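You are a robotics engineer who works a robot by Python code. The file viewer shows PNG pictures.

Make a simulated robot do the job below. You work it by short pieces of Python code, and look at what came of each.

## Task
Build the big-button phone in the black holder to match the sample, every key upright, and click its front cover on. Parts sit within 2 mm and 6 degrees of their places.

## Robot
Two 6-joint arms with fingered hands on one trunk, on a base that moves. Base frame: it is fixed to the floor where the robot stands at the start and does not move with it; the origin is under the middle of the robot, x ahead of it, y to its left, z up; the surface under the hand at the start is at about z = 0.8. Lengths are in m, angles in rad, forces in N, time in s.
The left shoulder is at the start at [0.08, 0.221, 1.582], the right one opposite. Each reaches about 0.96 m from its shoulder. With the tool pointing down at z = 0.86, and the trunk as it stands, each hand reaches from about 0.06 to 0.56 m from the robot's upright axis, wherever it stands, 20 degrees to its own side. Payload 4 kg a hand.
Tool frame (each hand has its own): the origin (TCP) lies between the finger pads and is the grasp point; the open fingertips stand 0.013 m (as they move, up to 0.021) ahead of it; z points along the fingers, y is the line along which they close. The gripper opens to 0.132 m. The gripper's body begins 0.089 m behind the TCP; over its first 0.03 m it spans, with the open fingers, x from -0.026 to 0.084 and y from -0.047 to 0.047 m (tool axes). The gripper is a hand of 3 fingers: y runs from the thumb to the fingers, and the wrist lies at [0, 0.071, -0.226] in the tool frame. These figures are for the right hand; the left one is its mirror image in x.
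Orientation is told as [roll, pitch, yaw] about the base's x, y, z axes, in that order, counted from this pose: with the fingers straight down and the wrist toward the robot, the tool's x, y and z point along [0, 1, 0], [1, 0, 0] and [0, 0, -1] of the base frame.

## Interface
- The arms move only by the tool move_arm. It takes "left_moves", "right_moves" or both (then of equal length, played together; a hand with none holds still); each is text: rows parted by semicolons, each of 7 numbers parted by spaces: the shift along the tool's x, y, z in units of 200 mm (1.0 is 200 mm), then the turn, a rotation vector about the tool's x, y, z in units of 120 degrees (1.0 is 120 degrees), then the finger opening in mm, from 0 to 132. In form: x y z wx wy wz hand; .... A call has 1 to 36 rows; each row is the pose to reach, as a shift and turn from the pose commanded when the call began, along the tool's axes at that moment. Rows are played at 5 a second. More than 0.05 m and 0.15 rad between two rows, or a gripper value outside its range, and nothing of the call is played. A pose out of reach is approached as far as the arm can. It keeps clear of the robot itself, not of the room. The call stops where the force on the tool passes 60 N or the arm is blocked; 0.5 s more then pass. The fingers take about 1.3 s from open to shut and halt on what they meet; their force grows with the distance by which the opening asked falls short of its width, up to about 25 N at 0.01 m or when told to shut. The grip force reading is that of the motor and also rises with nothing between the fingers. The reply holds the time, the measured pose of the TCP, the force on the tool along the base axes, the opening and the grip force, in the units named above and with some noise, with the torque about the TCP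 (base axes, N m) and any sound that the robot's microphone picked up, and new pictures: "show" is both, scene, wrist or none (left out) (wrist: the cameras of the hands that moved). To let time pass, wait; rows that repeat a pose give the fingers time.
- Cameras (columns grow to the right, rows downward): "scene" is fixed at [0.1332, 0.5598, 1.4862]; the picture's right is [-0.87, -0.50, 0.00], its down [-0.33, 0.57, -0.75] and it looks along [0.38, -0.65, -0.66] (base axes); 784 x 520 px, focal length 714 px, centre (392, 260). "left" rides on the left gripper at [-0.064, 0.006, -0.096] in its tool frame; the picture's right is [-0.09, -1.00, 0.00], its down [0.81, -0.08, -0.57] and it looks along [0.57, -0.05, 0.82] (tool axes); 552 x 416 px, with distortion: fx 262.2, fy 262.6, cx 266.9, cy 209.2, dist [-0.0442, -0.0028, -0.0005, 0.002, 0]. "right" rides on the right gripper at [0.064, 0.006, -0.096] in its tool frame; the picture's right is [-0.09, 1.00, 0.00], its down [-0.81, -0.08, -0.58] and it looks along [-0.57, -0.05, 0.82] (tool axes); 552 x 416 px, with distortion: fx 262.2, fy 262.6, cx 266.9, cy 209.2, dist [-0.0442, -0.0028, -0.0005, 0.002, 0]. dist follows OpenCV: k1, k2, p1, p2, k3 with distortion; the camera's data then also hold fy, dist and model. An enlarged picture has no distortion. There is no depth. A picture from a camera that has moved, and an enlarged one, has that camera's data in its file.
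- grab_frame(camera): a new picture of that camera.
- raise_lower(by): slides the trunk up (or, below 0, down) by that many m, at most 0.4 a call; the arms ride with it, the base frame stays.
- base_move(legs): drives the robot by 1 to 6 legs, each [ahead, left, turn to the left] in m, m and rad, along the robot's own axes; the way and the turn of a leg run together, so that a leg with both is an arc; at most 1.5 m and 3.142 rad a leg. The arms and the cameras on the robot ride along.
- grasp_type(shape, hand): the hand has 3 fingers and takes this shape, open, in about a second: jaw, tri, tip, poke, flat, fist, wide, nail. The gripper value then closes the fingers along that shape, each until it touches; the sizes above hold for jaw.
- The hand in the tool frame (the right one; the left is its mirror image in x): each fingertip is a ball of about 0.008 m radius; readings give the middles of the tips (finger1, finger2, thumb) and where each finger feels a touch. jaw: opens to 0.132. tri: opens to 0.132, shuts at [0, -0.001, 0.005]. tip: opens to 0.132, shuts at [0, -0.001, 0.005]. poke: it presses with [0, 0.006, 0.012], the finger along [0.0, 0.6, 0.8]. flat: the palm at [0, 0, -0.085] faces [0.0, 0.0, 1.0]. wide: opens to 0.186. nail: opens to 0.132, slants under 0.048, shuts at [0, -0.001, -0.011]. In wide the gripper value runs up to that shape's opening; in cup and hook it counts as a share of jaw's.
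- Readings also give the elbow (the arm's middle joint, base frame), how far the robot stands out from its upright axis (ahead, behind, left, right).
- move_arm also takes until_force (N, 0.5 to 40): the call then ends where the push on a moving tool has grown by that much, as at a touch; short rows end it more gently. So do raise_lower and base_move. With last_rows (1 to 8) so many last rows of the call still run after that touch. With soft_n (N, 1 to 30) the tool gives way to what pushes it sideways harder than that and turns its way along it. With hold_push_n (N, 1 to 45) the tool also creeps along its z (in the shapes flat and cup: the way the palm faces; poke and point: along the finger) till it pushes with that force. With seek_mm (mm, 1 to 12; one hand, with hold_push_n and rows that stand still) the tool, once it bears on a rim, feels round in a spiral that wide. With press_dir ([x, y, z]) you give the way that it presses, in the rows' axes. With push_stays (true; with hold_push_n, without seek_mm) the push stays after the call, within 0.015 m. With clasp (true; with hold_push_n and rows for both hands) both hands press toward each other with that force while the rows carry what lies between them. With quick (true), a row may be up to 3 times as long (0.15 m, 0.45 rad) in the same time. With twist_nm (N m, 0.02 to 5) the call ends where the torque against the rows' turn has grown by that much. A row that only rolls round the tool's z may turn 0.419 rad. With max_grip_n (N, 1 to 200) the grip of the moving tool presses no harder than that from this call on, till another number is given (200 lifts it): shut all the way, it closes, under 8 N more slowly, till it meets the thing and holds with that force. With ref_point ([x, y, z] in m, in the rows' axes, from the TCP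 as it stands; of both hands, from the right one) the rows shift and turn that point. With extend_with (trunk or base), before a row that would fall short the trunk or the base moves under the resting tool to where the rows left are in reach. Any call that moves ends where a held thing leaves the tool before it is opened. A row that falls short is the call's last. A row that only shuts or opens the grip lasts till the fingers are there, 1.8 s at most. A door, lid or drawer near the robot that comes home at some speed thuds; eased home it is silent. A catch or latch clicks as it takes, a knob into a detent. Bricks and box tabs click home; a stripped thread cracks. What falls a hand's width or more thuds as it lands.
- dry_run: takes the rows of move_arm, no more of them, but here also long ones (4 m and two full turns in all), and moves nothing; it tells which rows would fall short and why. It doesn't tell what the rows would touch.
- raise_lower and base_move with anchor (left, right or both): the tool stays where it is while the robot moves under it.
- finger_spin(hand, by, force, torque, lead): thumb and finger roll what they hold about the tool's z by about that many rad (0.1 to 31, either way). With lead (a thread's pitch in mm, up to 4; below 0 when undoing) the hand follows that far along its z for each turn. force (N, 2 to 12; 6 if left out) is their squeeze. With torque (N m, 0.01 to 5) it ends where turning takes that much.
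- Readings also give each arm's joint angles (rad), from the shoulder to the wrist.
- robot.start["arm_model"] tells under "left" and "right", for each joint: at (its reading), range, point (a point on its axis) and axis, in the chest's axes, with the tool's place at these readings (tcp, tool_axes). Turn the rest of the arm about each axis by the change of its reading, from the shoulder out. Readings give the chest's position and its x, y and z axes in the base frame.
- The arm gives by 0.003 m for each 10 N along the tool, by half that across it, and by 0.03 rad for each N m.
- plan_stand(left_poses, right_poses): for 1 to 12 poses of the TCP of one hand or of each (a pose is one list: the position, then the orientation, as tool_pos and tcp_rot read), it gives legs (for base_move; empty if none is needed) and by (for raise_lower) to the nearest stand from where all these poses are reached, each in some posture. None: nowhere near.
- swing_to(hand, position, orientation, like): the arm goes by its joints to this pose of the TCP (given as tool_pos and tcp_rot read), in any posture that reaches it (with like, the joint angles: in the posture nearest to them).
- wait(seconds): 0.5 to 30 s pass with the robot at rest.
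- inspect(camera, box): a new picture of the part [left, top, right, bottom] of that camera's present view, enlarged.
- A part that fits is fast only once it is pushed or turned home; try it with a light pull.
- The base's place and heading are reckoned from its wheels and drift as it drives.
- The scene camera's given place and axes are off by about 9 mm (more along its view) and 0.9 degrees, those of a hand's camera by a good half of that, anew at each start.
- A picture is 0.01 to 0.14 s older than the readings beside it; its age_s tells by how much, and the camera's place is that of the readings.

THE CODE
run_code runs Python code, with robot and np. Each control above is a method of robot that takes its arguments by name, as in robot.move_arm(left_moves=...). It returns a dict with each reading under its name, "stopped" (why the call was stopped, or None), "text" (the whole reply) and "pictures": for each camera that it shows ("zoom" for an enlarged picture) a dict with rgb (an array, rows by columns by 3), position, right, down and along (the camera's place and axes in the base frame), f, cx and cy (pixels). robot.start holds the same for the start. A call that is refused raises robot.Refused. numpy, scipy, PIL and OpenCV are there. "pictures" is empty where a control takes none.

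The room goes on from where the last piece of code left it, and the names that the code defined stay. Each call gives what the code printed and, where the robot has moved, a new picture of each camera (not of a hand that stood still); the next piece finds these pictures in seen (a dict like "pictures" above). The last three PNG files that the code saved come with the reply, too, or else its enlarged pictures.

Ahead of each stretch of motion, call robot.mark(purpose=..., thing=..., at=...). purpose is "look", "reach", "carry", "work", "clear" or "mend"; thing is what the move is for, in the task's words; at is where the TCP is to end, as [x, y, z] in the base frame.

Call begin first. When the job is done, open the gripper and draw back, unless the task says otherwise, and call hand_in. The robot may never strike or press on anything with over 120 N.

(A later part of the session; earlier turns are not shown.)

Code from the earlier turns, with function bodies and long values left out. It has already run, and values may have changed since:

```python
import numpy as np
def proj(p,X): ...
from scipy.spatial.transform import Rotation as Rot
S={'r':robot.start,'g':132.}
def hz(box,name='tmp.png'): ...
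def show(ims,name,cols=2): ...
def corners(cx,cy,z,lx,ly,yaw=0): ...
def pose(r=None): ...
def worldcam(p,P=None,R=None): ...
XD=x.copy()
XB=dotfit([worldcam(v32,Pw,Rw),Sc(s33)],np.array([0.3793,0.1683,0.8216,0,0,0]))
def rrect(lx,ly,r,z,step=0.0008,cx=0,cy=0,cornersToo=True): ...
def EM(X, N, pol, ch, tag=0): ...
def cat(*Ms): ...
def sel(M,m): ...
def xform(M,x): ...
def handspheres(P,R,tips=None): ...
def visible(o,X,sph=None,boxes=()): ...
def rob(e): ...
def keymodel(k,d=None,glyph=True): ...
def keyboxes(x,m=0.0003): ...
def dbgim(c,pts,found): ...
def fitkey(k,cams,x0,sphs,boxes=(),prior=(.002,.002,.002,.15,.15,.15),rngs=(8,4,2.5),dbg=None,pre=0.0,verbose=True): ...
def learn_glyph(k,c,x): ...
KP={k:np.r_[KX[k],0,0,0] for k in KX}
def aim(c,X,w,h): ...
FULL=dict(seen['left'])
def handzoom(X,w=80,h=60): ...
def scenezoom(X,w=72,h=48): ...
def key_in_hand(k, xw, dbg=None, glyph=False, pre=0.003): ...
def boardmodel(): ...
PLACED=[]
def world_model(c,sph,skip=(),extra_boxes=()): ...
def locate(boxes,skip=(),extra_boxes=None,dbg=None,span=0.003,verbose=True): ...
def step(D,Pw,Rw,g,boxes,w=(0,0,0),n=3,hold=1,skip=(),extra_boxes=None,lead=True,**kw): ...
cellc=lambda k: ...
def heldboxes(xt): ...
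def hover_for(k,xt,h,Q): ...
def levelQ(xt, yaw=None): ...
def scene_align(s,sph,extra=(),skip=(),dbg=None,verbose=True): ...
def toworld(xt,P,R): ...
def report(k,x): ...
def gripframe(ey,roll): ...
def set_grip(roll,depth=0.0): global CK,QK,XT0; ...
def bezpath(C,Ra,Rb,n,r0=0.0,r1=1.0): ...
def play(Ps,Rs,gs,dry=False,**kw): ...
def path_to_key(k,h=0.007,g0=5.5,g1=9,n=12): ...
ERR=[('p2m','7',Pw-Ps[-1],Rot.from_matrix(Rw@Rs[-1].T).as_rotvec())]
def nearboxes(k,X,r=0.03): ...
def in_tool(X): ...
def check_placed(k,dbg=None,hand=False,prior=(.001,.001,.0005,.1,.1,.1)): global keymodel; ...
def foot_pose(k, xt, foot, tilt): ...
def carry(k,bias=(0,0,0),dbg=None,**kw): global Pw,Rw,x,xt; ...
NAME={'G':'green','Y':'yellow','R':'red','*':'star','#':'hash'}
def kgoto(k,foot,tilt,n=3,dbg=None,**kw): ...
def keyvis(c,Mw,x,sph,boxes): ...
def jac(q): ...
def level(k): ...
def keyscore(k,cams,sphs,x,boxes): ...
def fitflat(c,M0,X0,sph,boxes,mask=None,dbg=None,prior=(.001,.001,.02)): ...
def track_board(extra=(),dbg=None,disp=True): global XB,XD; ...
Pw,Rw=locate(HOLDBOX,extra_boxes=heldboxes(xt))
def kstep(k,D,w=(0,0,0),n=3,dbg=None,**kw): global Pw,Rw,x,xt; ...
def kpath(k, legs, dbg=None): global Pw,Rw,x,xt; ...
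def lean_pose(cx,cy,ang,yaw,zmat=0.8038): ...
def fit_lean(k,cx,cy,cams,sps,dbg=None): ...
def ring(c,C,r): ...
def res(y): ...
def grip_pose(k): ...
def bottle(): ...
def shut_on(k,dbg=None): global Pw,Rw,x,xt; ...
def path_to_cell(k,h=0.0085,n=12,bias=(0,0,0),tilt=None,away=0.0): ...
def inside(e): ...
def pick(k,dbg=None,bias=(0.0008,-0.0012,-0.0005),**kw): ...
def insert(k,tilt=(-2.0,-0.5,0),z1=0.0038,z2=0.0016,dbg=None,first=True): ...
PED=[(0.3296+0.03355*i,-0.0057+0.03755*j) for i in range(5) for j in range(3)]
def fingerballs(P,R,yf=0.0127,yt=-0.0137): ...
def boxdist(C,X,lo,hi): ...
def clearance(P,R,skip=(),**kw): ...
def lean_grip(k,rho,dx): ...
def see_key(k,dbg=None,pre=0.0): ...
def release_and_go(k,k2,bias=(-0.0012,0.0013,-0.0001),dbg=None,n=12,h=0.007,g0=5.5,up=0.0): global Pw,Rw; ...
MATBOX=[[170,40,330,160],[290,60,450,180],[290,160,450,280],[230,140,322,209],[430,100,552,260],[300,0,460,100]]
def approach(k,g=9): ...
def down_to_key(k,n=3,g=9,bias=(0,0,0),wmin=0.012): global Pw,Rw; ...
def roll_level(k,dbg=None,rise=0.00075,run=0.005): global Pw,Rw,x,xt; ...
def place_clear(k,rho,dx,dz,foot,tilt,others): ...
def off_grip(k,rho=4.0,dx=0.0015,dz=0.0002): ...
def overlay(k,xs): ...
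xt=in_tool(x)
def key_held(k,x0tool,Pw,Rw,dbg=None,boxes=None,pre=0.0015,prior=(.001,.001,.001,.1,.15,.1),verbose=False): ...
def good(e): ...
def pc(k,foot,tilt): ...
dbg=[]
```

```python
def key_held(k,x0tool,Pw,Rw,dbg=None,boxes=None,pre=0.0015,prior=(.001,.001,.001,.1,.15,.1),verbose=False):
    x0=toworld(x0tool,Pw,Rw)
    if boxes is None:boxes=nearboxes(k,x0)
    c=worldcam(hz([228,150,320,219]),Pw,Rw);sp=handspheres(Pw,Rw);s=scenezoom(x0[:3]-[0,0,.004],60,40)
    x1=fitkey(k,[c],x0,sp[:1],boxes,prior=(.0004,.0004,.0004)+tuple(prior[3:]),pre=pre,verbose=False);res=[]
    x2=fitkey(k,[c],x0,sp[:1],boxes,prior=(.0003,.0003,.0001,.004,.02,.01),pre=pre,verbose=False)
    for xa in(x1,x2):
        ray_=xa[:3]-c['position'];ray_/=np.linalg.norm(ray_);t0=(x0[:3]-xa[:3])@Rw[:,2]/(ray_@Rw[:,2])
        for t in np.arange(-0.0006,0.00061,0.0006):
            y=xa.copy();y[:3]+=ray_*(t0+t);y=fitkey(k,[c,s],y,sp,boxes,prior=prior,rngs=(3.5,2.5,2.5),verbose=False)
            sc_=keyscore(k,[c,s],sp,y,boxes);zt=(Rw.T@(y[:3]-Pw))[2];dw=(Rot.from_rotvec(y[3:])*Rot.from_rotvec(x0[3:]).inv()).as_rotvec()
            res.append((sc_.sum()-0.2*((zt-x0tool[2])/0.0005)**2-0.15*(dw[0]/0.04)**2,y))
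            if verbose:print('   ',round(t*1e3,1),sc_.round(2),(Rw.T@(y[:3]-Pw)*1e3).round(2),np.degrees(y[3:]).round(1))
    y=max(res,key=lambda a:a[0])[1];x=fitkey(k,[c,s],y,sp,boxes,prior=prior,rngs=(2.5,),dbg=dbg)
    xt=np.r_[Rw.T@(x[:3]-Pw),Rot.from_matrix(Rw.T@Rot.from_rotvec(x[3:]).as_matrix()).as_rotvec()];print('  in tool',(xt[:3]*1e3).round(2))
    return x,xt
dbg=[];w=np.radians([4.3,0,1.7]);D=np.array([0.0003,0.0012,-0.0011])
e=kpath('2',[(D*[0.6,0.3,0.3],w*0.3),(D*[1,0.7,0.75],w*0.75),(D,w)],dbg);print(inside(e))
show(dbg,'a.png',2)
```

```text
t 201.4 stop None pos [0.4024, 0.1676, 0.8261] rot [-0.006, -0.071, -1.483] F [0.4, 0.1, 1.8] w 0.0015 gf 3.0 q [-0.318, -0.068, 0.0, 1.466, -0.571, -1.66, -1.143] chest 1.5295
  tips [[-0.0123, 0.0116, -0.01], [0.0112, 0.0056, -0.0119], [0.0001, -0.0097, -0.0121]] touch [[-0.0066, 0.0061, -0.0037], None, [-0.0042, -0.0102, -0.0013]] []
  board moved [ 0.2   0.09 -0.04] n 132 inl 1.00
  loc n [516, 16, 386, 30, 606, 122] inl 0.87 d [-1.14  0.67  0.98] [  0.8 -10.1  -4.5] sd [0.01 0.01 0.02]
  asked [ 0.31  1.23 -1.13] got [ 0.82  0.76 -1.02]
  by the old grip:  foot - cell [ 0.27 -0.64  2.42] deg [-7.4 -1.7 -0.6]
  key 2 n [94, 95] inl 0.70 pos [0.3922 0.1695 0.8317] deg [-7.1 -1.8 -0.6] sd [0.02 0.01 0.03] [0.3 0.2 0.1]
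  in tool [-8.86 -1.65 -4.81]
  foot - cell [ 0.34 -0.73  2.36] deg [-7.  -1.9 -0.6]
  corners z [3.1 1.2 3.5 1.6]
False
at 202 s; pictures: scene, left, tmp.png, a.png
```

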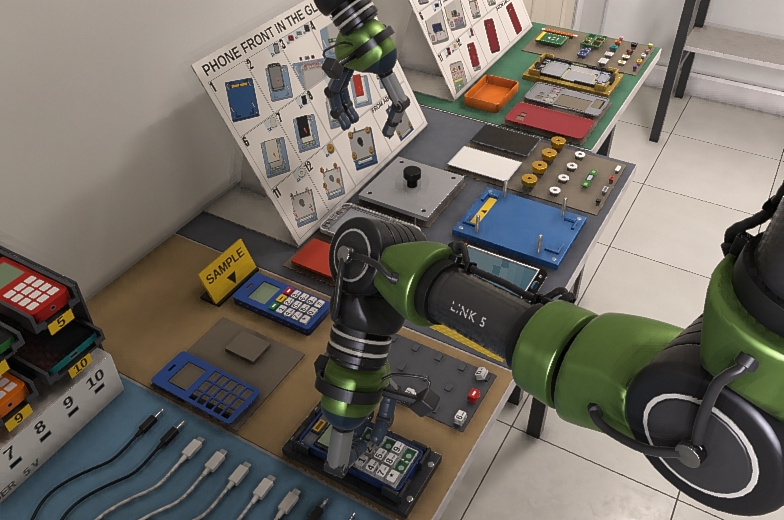

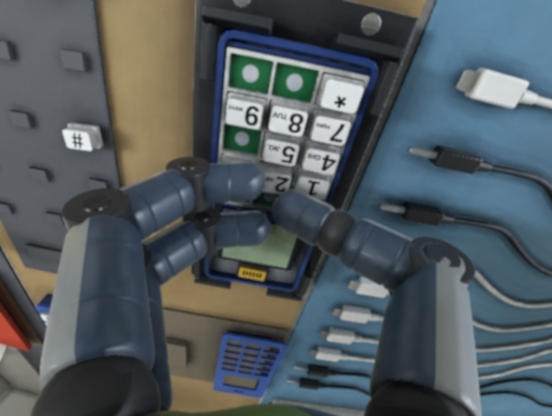

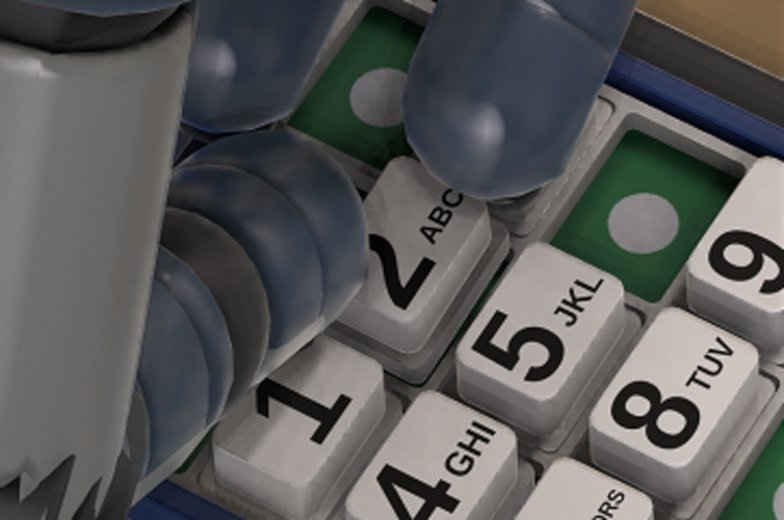

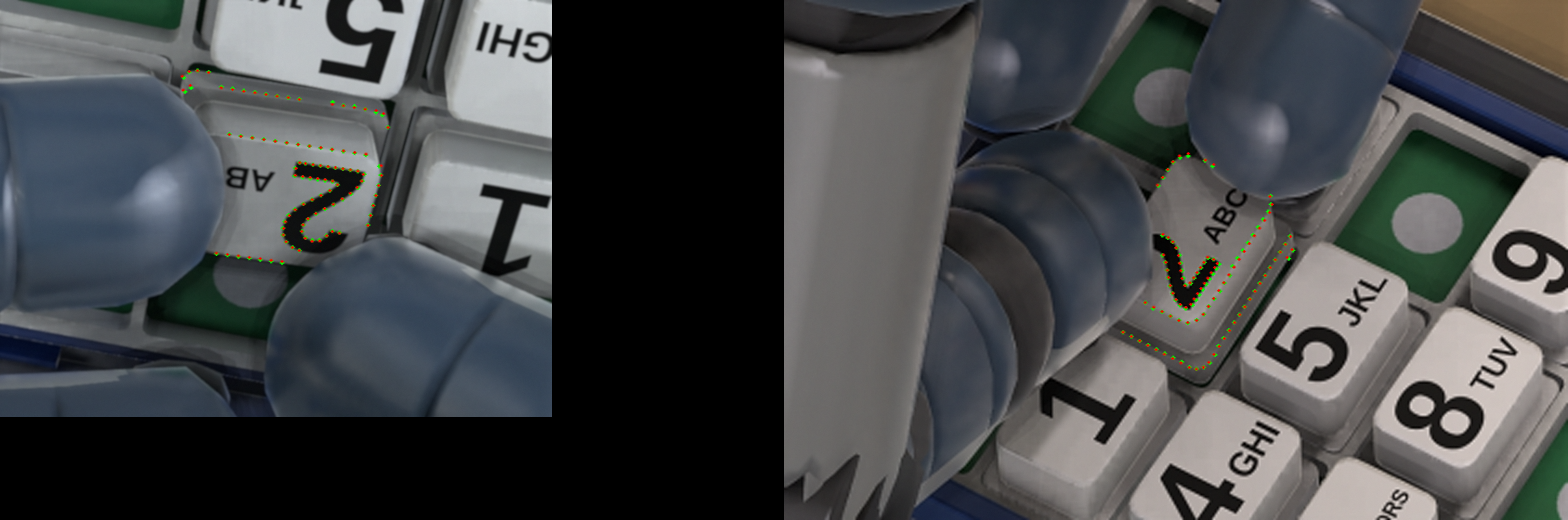

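```python
dbg=[];z=np.zeros(3);D=np.array([-0.0003,0.00085,0.0])
e=kpath('2',[(D*0.5,z),(D,z)],dbg);print(inside(e))
show(dbg,'a.png',2)
```

```text
t 202.4 stop None pos [0.4021, 0.169, 0.8258] rot [-0.006, -0.071, -1.483] F [0.2, -1.8, 0.7] w 0.0015 gf 2.7 q [-0.312, -0.07, 0.0, 1.468, -0.571, -1.658, -1.147] chest 1.5295
  tips [[-0.0123, 0.0116, -0.01], [0.0112, 0.0056, -0.0119], [0.0001, -0.0097, -0.0121]] touch [[-0.0074, 0.006, -0.0033], None, [-0.002, -0.0089, -0.0028]] []
  board moved [-0.12  0.1   0.27] n 136 inl 1.00
  loc n [531, 40, 389, 32, 590, 122] inl 0.84 d [-1.05  0.35  1.27] [-1.1 -8.  -3.3] sd [0.01 0.01 0.02]
  asked [-0.3   0.85  0.  ] got [-0.21  1.08 -0.01]
  by the old grip:  foot - cell [0.25 0.24 2.36] deg [-7.1 -1.7 -0.6]
  key 2 n [95, 85] inl 0.65 pos [0.3921 0.1704 0.8317] deg [-5.2 -3.4  0.1] sd [0.01 0.01 0.03] [0.3 0.2 0.1]
  in tool [-8.79 -1.41 -4.75]
  foot - cell [0.59 0.28 2.3 ] deg [-5.1 -3.5  0.1]
  corners z [2.7 1.2 3.3 1.9]
False
at 202 s; pictures: scene, tmp.png, a.png
```

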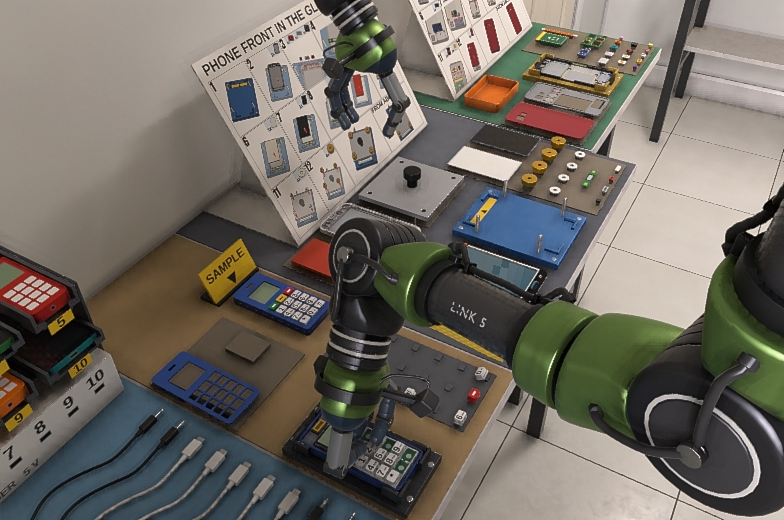

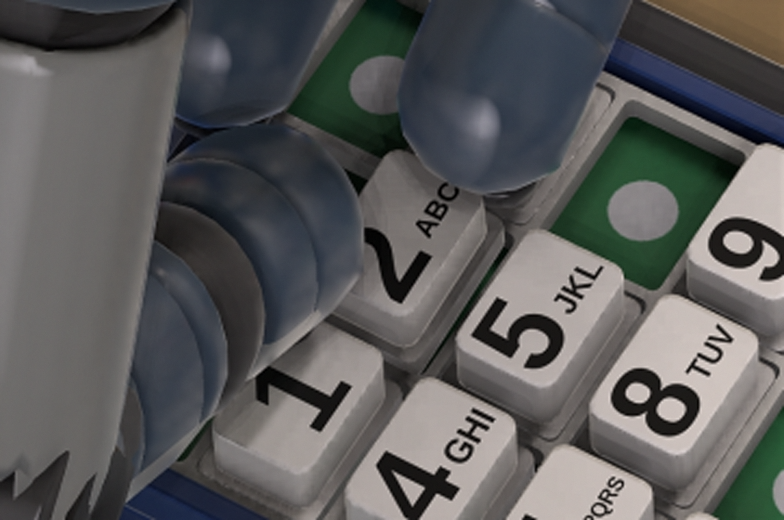

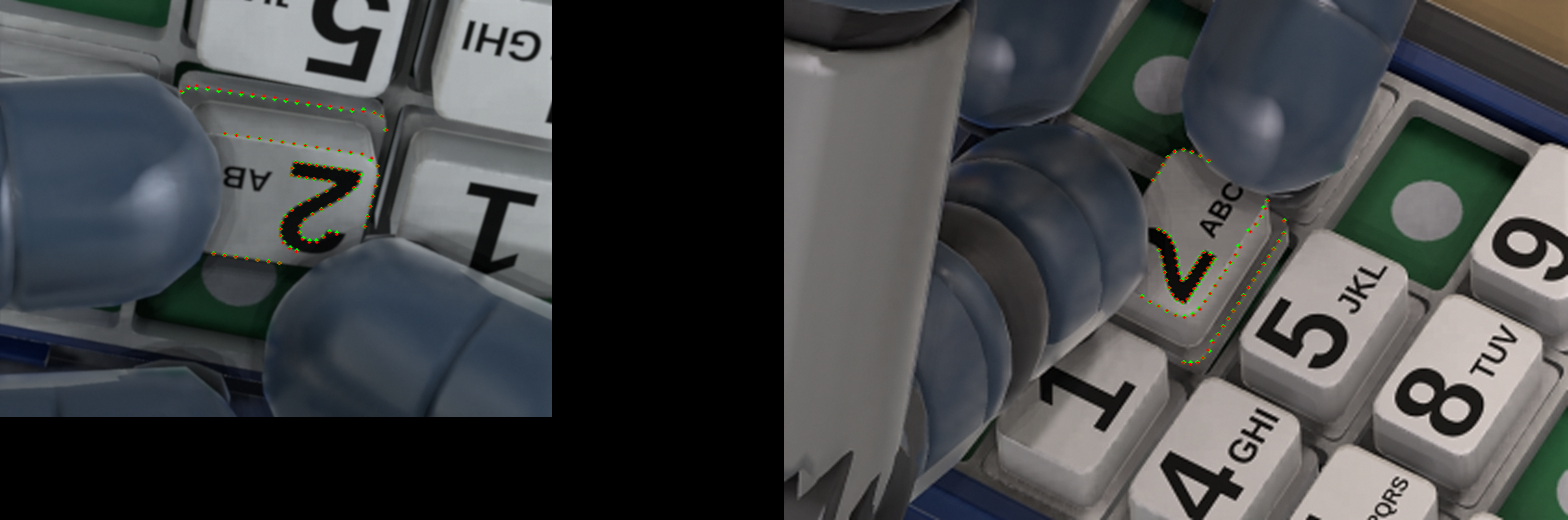

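```python
def release_and_go(k,k2,bias=(-0.0009,0.0013,-0.0001),dbg=None,n=12,h=0.007,g0=5.5,up=None,side=None):
    global Pw,Rw
    Pg,Q=grip_pose(k2);Ph=Pg+[0,0,h]+bias;dy=Ph[1]-Pw[1];P0=Pw+(0 if up is None else np.array(up));P1=P0+(0 if side is None else np.array(side))
    C=[P1,P1+[0,0,0.022],P1+[0,-0.005,0.026],np.r_[Ph[:2]-[0,0.1*dy],0.85],Ph+[0,0,0.016],Ph]
    Ps,Rs=bezpath(C,Rw,Q,n,0.2,0.85);gs=[g0 if i<3 else 9 for i in range(n)];Ps+=[Ph];Rs+=[Q];gs+=[9]
    if side is not None:Ps=[P1]+Ps;Rs=[Rw]+Rs;gs=[g0]+gs
    if not play(Ps,Rs,gs,dry=True):return False
    robot.mark(purpose='clear',thing='key '+NAME.get(k,k),at=[float(v) for v in P1])
    if up is not None:play([P0,P0],[Rw,Rw],[0,g0]);Pw=P0
    else:play([Pw],[Rw],[g0])
    if side is not None and dbg is not None:dbg.append(scenezoom(cellc(k),60,40)['rgb'])
    robot.mark(purpose='reach',thing='key '+NAME.get(k2,k2),at=[float(v) for v in Pg]);play(Ps,Rs,gs)
    KP[k]=np.r_[cellc(k),XB[3:]];PLACED.append(k);Pw,Rw=Ps[-1],Rs[-1]
    track_board();Pw,Rw=locate(MATBOX)
    ERR.append(('p2m',k2,Pw-Ps[-1],Rot.from_matrix(Rw@Rs[-1].T).as_rotvec()));print('  err',(ERR[-1][2]*1e3).round(2),(ERR[-1][3]*1e3).round(1))
    flat=True
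    for kk in PLACED:
        if kk==k or np.linalg.norm(cellc(kk)-cellc(k))<0.023:
            y=check_placed(kk,dbg if kk==k else None);KP[kk]=np.r_[y[:2],cellc(kk)[2],XB[3:5],y[5]]
            flat&=abs(y[2]-cellc(kk)[2])<0.0005 and np.abs(y[3:5]).max()<0.05 and np.abs(y[:2]-cellc(kk)[:2]).max()<0.0007
    KP[k2]=see_key(k2,dbg);return flat
off_grip('Y',4.0,0.0014,0.0002);dbg=[]
print(release_and_go('2','Y',dbg=dbg,n=10,g0=4.8,up=(-0.00035,0,0),side=(0,-0.0012,0.0004)))
if dbg:show(dbg,'a.png',2)
```

```text
every row is in reach
t 203.4 stop None pos [0.4005, 0.1688, 0.8259] rot [-0.006, -0.071, -1.483] F [-0.1, -0.5, 1.1] w 0.0031 gf 0.1 q [-0.314, -0.072, 0.0, 1.47, -0.571, -1.658, -1.147] chest 1.5295
t 206.1 stop None pos [0.4716, 0.0697, 0.8152] rot [0.087, 0.151, -1.424] F [0.5, -0.4, 0.6] w 0.0089 gf 0.2 q [-0.586, 0.328, 0.0, 0.873, -0.66, -1.756, -0.745] chest 1.5298
  board moved [-0.06 -0.04 -0.46] n 198 inl 1.00
  display moved [-0.02  0.19 -0.06] n 88 inl 1.00
  loc n [3, 9, 81, 147, 54] inl 0.88 d [-1.15  0.54  0.49] [-2.2 11.6 -0.2] sd [0.01 0.02 0.02]
  err [-0.44  0.37 -1.9 ] [ 2.7 15.6  6.1]
  placed 4 inl 0.90 top - seat [ 0.23  0.14 -0.07] deg [0.1 0.  0.2]
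  placed 5 inl 0.77 top - seat [-0.17  0.08 -0.15] deg [0.3 0.4 0.6]
  placed G inl 0.88 top - seat [ 0.21  0.13 -0.14] deg [ 0.1  0.6 -0.1]
  placed 3 inl 0.68 top - seat [-0.26 -0.26 -0.07] deg [ 0.3  0.2 -0. ]
  placed 1 inl 0.82 top - seat [ 0.18  0.17 -0.01] deg [0.2 0.1 0.4]
  placed 2 inl 0.74 top - seat [ 0.28 -0.   -0.08] deg [ 0.3 -0.2  0.2]
  key Y n [83, 96] inl 0.66 pos [0.4638 0.0694 0.8146] deg [-0.  -0.3  0.2] sd [0.01 0.01 0.02] [0.2 0.1 0.1]
  glyph pts 30
True
at 206 s; pictures: scene, left, tmp.png, a.png
```

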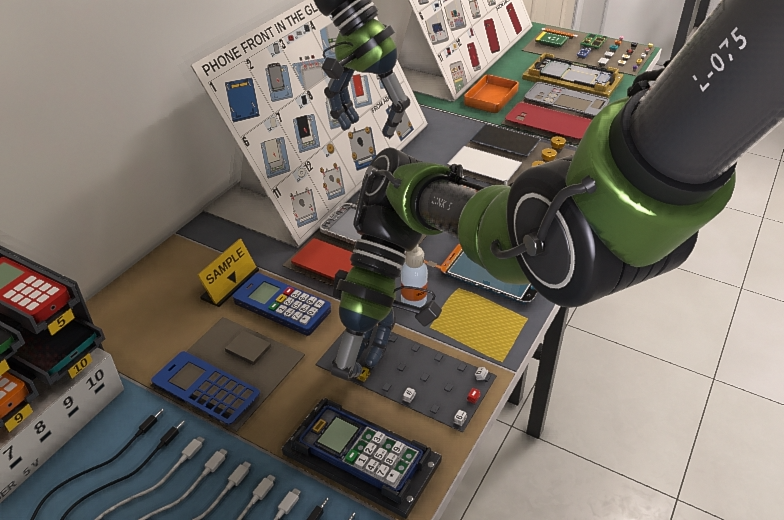

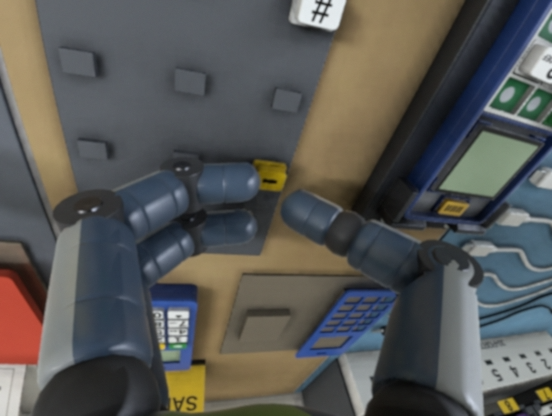

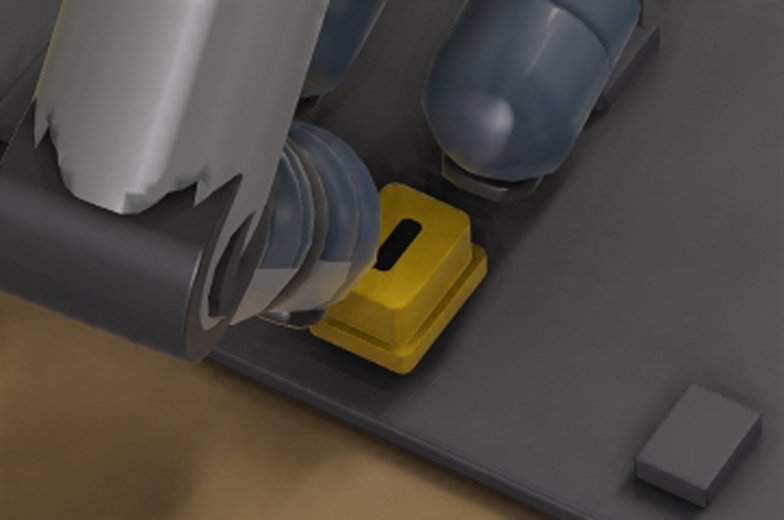

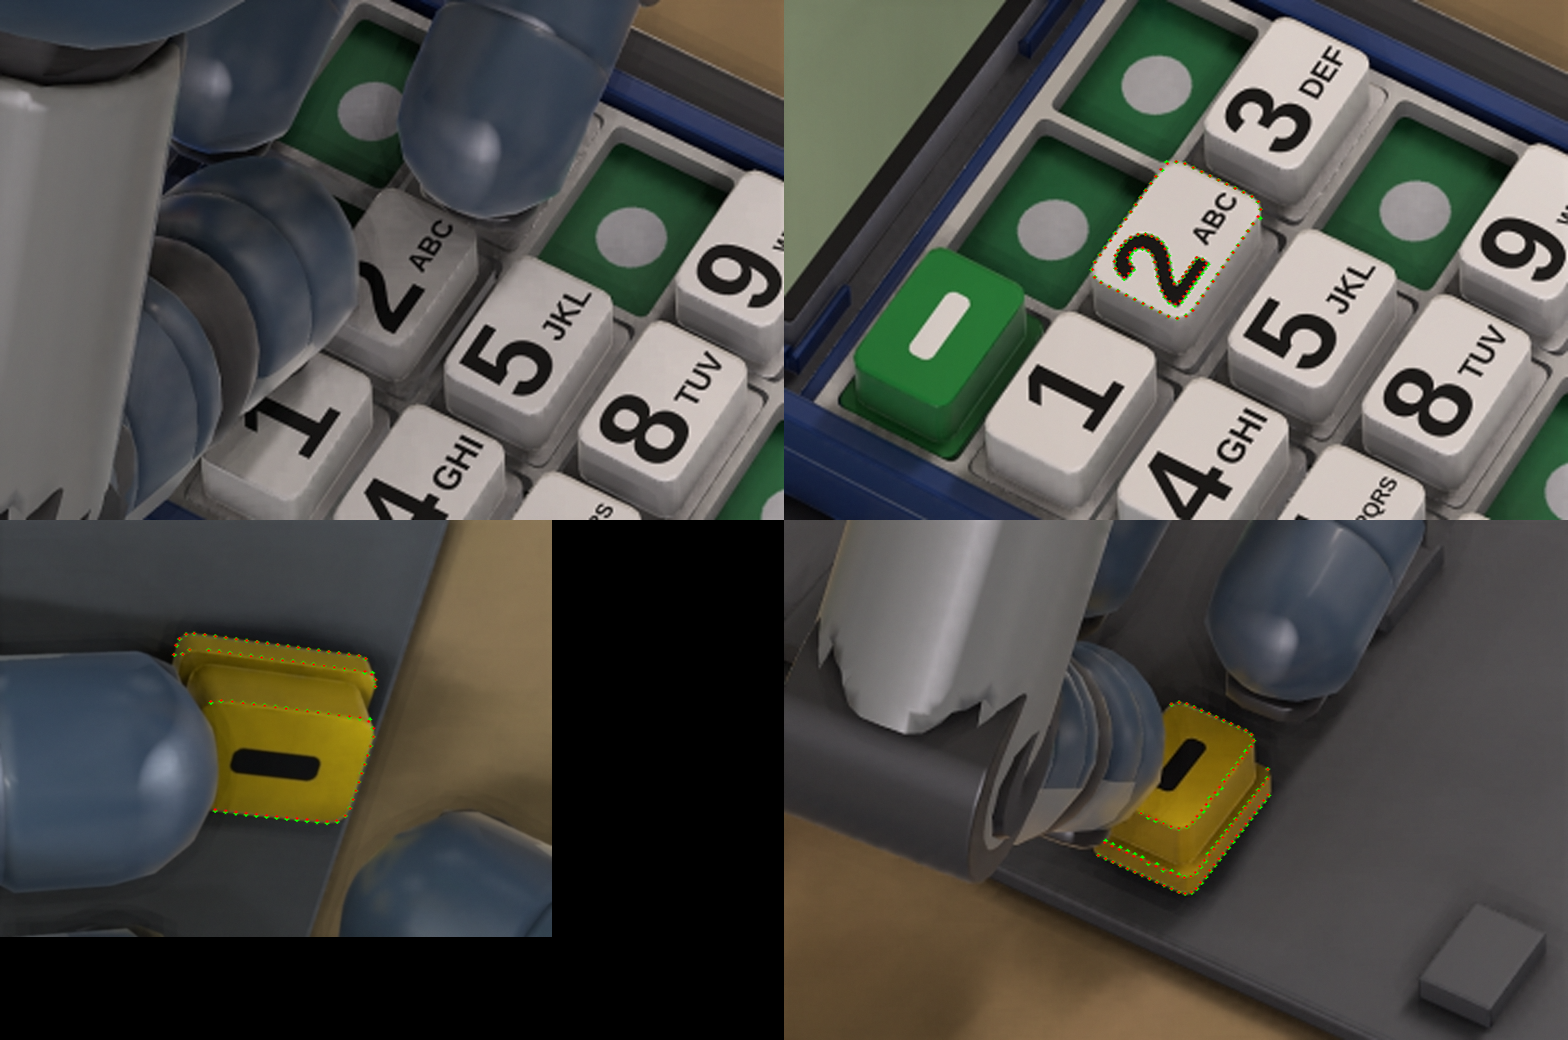

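```python
dbg=[];MATBOX=[[230,140,322,209],[430,130,552,222],[460,50,552,119],[270,0,362,69],[170,40,330,160]]
P2,R2=locate(MATBOX,dbg=dbg);print((P2-Pw)*1e3)
c=worldcam(hz([40,30,320,241]),P2,R2)
pp=np.concatenate([np.array(corners(a_,b_,0.8068,0.007,0.011)) for a_,b_ in PED])
show(dbg+[dbgim(c,proj(c,pp),[])],'a.png',3)
```

```text
loc n [110, 86, 110, 66] inl 0.66 d [-1.19  0.46  0.61] [ 0.6  3.3 -0.1] sd [0.01 0.01 0.02]
[-0.0421 -0.0783  0.1194]
at 206 s; pictures: tmp.png, a.png
```

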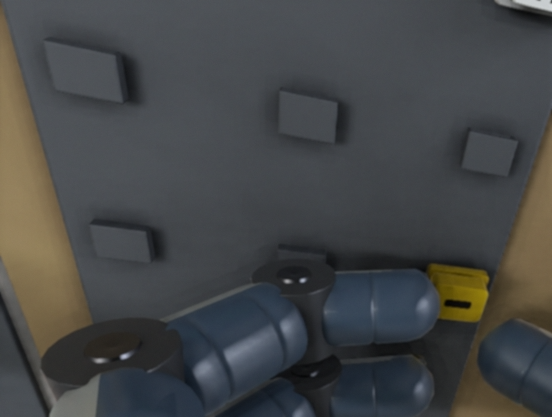

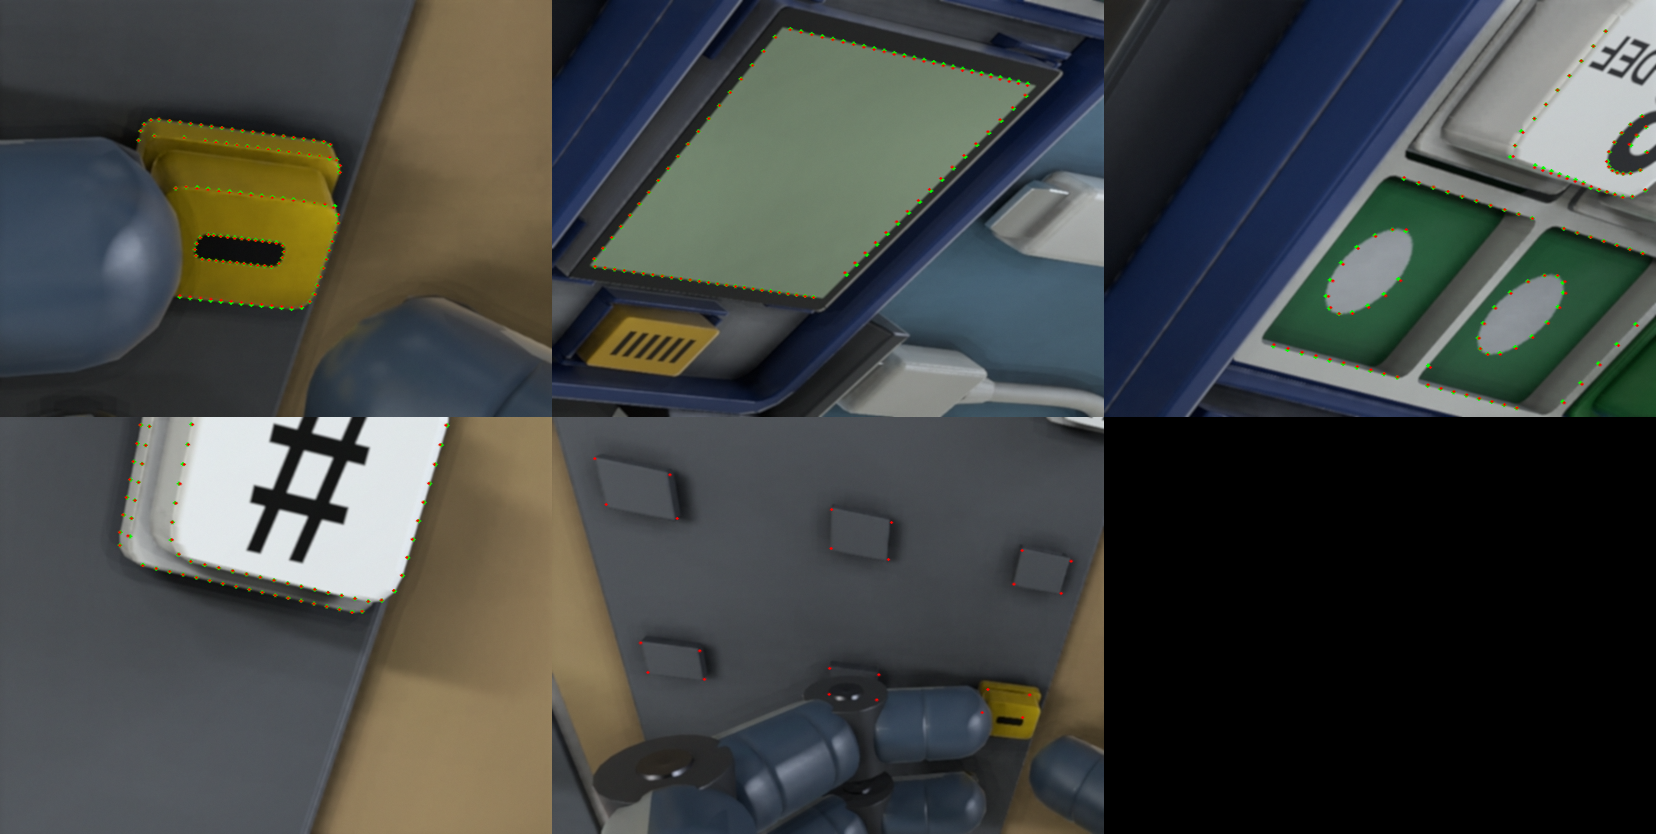

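```python
_world_model=world_model
PM=EM(*rrect(0.007,0.011,0.0002,0.0),-1,3,9)
def world_model(c,sph,skip=(),extra_boxes=()):
    M=_world_model(c,sph,skip,extra_boxes);Ms=[M] if M is not None else [];h,w=c['rgb'].shape[:2]
    if c['position'][2]<1.2:
        allb=[b for k,x_ in KP.items() for b in keyboxes(x_,0.001)]+list(extra_boxes)
        for a_,b_ in PED:
            X=np.array([a_,b_,0.8068,0,0,0])
            if any(np.linalg.norm(v[:2]-X[:2])<0.014 for v in KP.values()) or (X[:3]-c['position'])@c['along']<0.02:continue
            u,v=proj(c,X[:3])[0]
            if not(0<u<w and 0<v<h):continue
            Mw=xform(PM,X);D=c['position']-Mw['X'];D/=np.linalg.norm(D,axis=1)[:,None]
            Ms.append(sel(Mw,visible(c['position'],Mw['X'],sph,allb)&((D*Mw['N']).sum(1)<0.0)))
    return cat(*Ms) if Ms else None
_locate=locate
def locate(boxes=None,**kw):
    if boxes is None or boxes is MATBOX:
        P,R=pose();c=worldcam(FULL,P,R);H_,W_=c['rgb'].shape[:2];boxes=[]
        def add(X,w,h):
            if (X-c['position'])@c['along']<0.02:return
            u,v=proj(c,X)[0]
            if -10<u<W_+10 and -10<v<H_+10:boxes.append(aim(c,X,w,h))
        for k,X in KP.items():
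            if k not in PLACED:add(X[:3]-[0,0,.003],92,69)
        add(XD[:3],130,98);add(XB[:3]+[0.012,-0.01,0.004],120,90);add(XB[:3]+[-0.018,-0.01,0.004],120,90)
        boxes+=[[60,30,220,150],[170,20,330,140],[150,225,310,345]]
    return _locate(boxes,**kw)
dbg=[];Pw,Rw=locate(dbg=dbg)
level('Y');off_grip('Y',4.0,0.0014,0.0002)
if approach('Y') and shut_on('Y',dbg):
    print(carry('Y',bias=(0.0012,-0.0018,-0.0002),dbg=dbg,n=10,h=0.0103,tilt=np.radians([-5,0,-1.5])))
show([d[:416,:552] for d in dbg],'a.png',3)
```

```text
loc n [113, 65, 65, 98, 139, 28, 66] inl 0.68 d [-1.2   0.47  0.6 ] [ 1.5  2.6 -0.3] sd [0.   0.01 0.01]
t 207.0 stop None pos [0.4738, 0.0685, 0.8098] rot [0.084, 0.151, -1.423] F [-0.2, -0.9, 0.1] w 0.0089 gf 0.1 q [-0.586, 0.347, 0.0, 0.826, -0.656, -1.735, -0.73] chest 1.5298
  tips [[-0.0119, 0.0134, -0.0109], [0.0118, 0.0116, -0.0109], [-0.0006, -0.0142, -0.012]] touch None []
  loc n [130, 17, 90, 31, 41] inl 0.69 d [-0.86  0.35  1.4 ] [-3.7  5.7 -3.6] sd [0.01 0.01 0.02]
  asked [ 1.22 -1.25 -5.01] [0. 0. 0.] got [ 2.54 -1.32 -4.6 ] [-5.6  6.1 -1.8]
  hand - grip pose [1.11 0.24 0.5 ] [0.  0.7 0.1]
t 207.7 stop None pos [0.4734, 0.0688, 0.8104] rot [0.095, 0.148, -1.422] F [-0.2, -0.8, 0.1] w 0.0089 gf 0.1 q [-0.59, 0.337, 0.0, 0.843, -0.658, -1.733, -0.723] chest 1.5298
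  tips [[-0.0119, 0.0134, -0.0109], [0.0118, 0.0116, -0.0109], [-0.0006, -0.0142, -0.012]] touch None []
  loc n [132, 57, 92, 35, 63] inl 0.63 d [-1.15 -0.68  0.78] [-2.5 -1.6 -3.2] sd [0.01 0.01 0.02]
  asked [-0.89 -0.19 -0.4 ] [  0.  -12.6   0. ] got [-0.69 -0.72 -0.02] [ -0.2 -18.5  -0.2]
  hand - grip pose [ 0.42 -0.48  0.49] [ 0.  -0.3  0. ]
t 208.7 stop None pos [0.4732, 0.0686, 0.8105] rot [0.093, 0.148, -1.422] F [0.3, 0.5, -0.2] w 0.0024 gf 2.8 q [-0.59, 0.337, 0.0, 0.845, -0.658, -1.735, -0.723] chest 1.5298
  tips [[-0.012, 0.0104, -0.0098], [0.0121, 0.0063, -0.0112], [-0.0002, -0.0099, -0.0125]] touch [[-0.0075, 0.0063, -0.002], None, [-0.0052, -0.0081, -0.0022]] []
  loc n [62, 84, 47, 62] inl 0.74 d [-1.25 -0.66 -0.01] [ 2.6  1.6 -3.5] sd [0.01 0.01 0.05]
  key Y n [93, 70] inl 0.82 pos [0.464  0.0682 0.8139] deg [ 2.8 -0.5 -0.9] sd [0.02 0.02 0.03] [0.4 0.1 0.2]
  in tool [-7.47 -1.91 -3.83]
  held True ok True
every row is in reach
t 211.4 stop None pos [0.4138, 0.1689, 0.8348] rot [0.071, 0.052, -1.455] F [-0.3, -0.8, -0.1] w 0.0024 gf 3.3 q [-0.398, -0.044, 0.0, 1.438, -0.682, -1.724, -1.025] chest 1.5296
  held True [[-0.0064, 0.0055, -0.003], None, [-0.0044, -0.0081, -0.0019]]
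  loc n [790, 9, 474, 93, 696, 171] inl 0.85 d [-1.47  0.11  0.54] [-0.7 -4.4 -4.8] sd [0.01 0.01 0.02]
  err [-1.72  1.82 -0.73] [-7.3 -7.4 -1.1]
  key Y n [90, 73] inl 0.74 pos [0.4045 0.1704 0.8385] deg [-3.9 -0.4 -1.4] sd [0.02 0.02 0.03] [0.4 0.1 0.2]
  in tool [-7.34 -2.38 -3.59]
  foot - cell [-0.39  0.51  9.1 ] deg [-3.8 -0.5 -1.4]
True
at 211 s; pictures: scene, left, tmp.png, a.png
```

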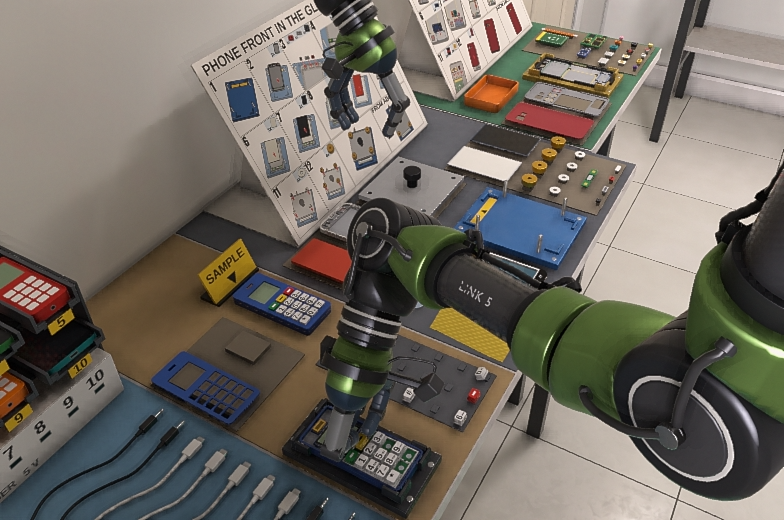

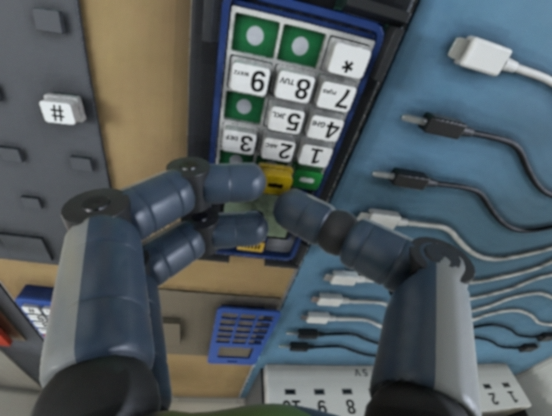

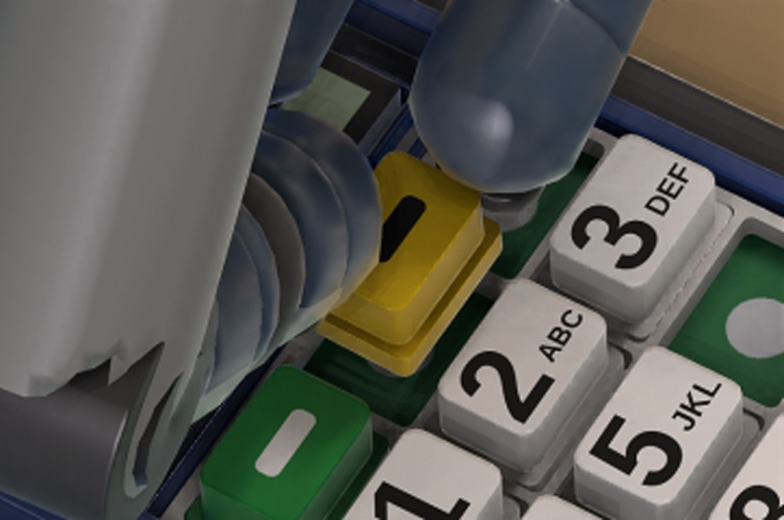

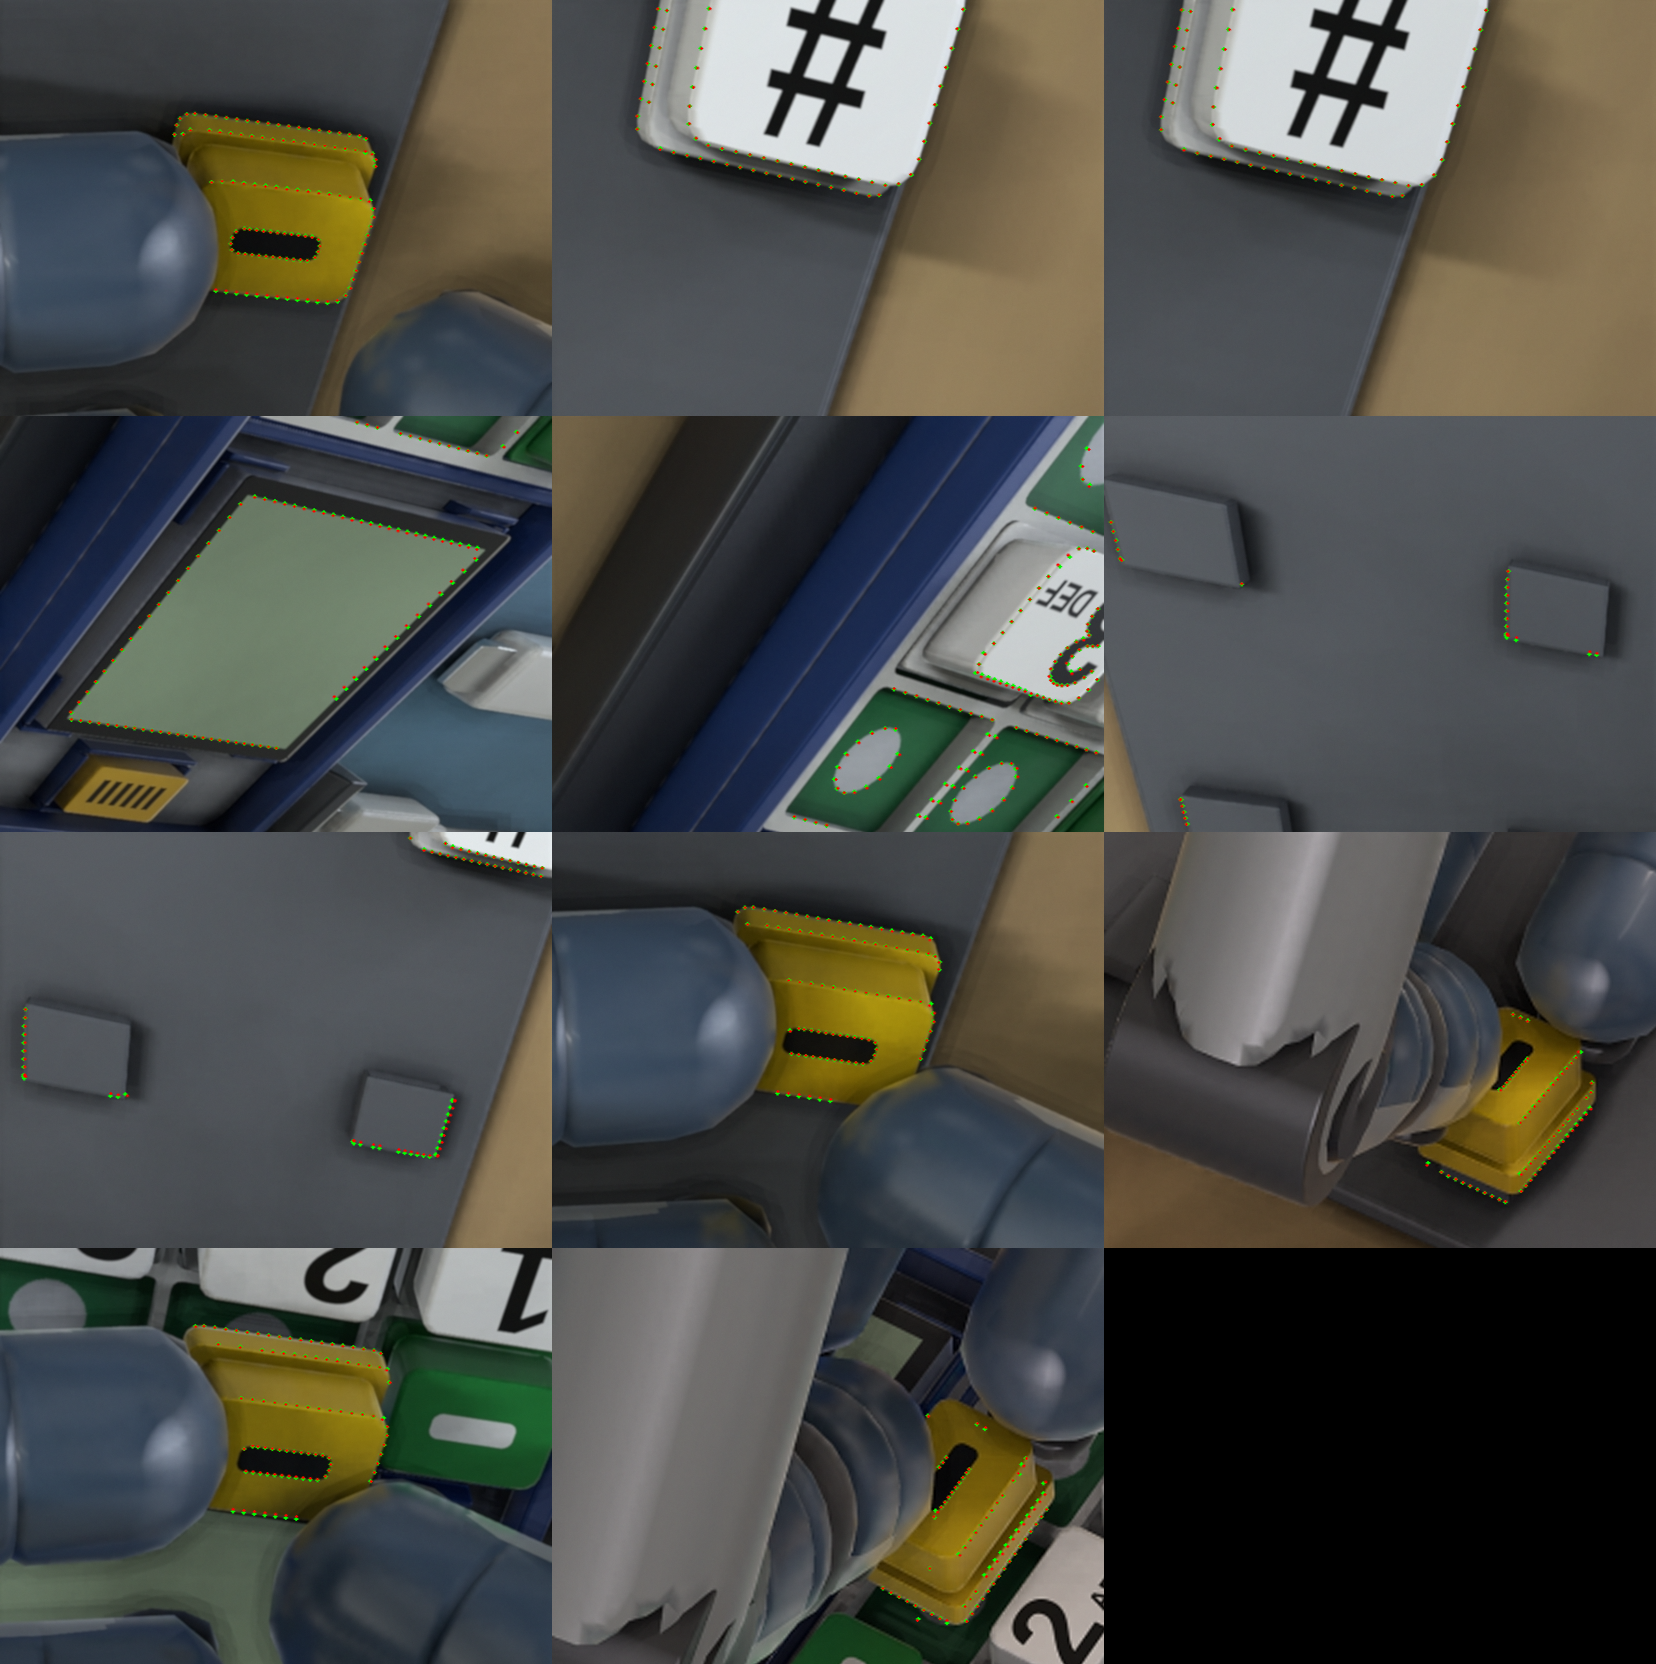

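```python
dbg=[];t=xt.copy();t[0]-=0.0005;t[2]=-0.0044
x,xt=key_held('Y',t,Pw,Rw,dbg=dbg,verbose=True);report('Y',x);show(dbg,'a.png',2)
```

```text
-0.6 [2.72 0.91] [-8.08 -2.14 -4.99] [-3.6 -1.  -1. ]
    0.0 [2.43 1.32] [-7.56 -2.31 -4.09] [-4.6 -1.  -1.5]
    0.6 [2.39 1.57] [-7.34 -2.4  -3.6 ] [-4.7 -0.4 -1.8]
    -0.6 [2.72 0.91] [-8.08 -2.14 -5.  ] [-3.6 -1.  -1. ]
    0.0 [2.46 1.28] [-7.55 -2.32 -4.06] [-4.8 -0.9 -1.6]
    0.6 [2.39 1.58] [-7.34 -2.4  -3.6 ] [-4.7 -0.4 -1.8]
  key Y n [94, 68] inl 0.61 pos [0.4043 0.1703 0.8389] deg [-4.8 -0.9 -1.6] sd [0.02 0.02 0.04] [0.4 0.1 0.3]
  in tool [-7.55 -2.32 -4.07]
  foot - cell [-0.57  0.27  9.56] deg [-4.7 -1.  -1.6]
at 211 s; pictures: tmp.png, a.png
```

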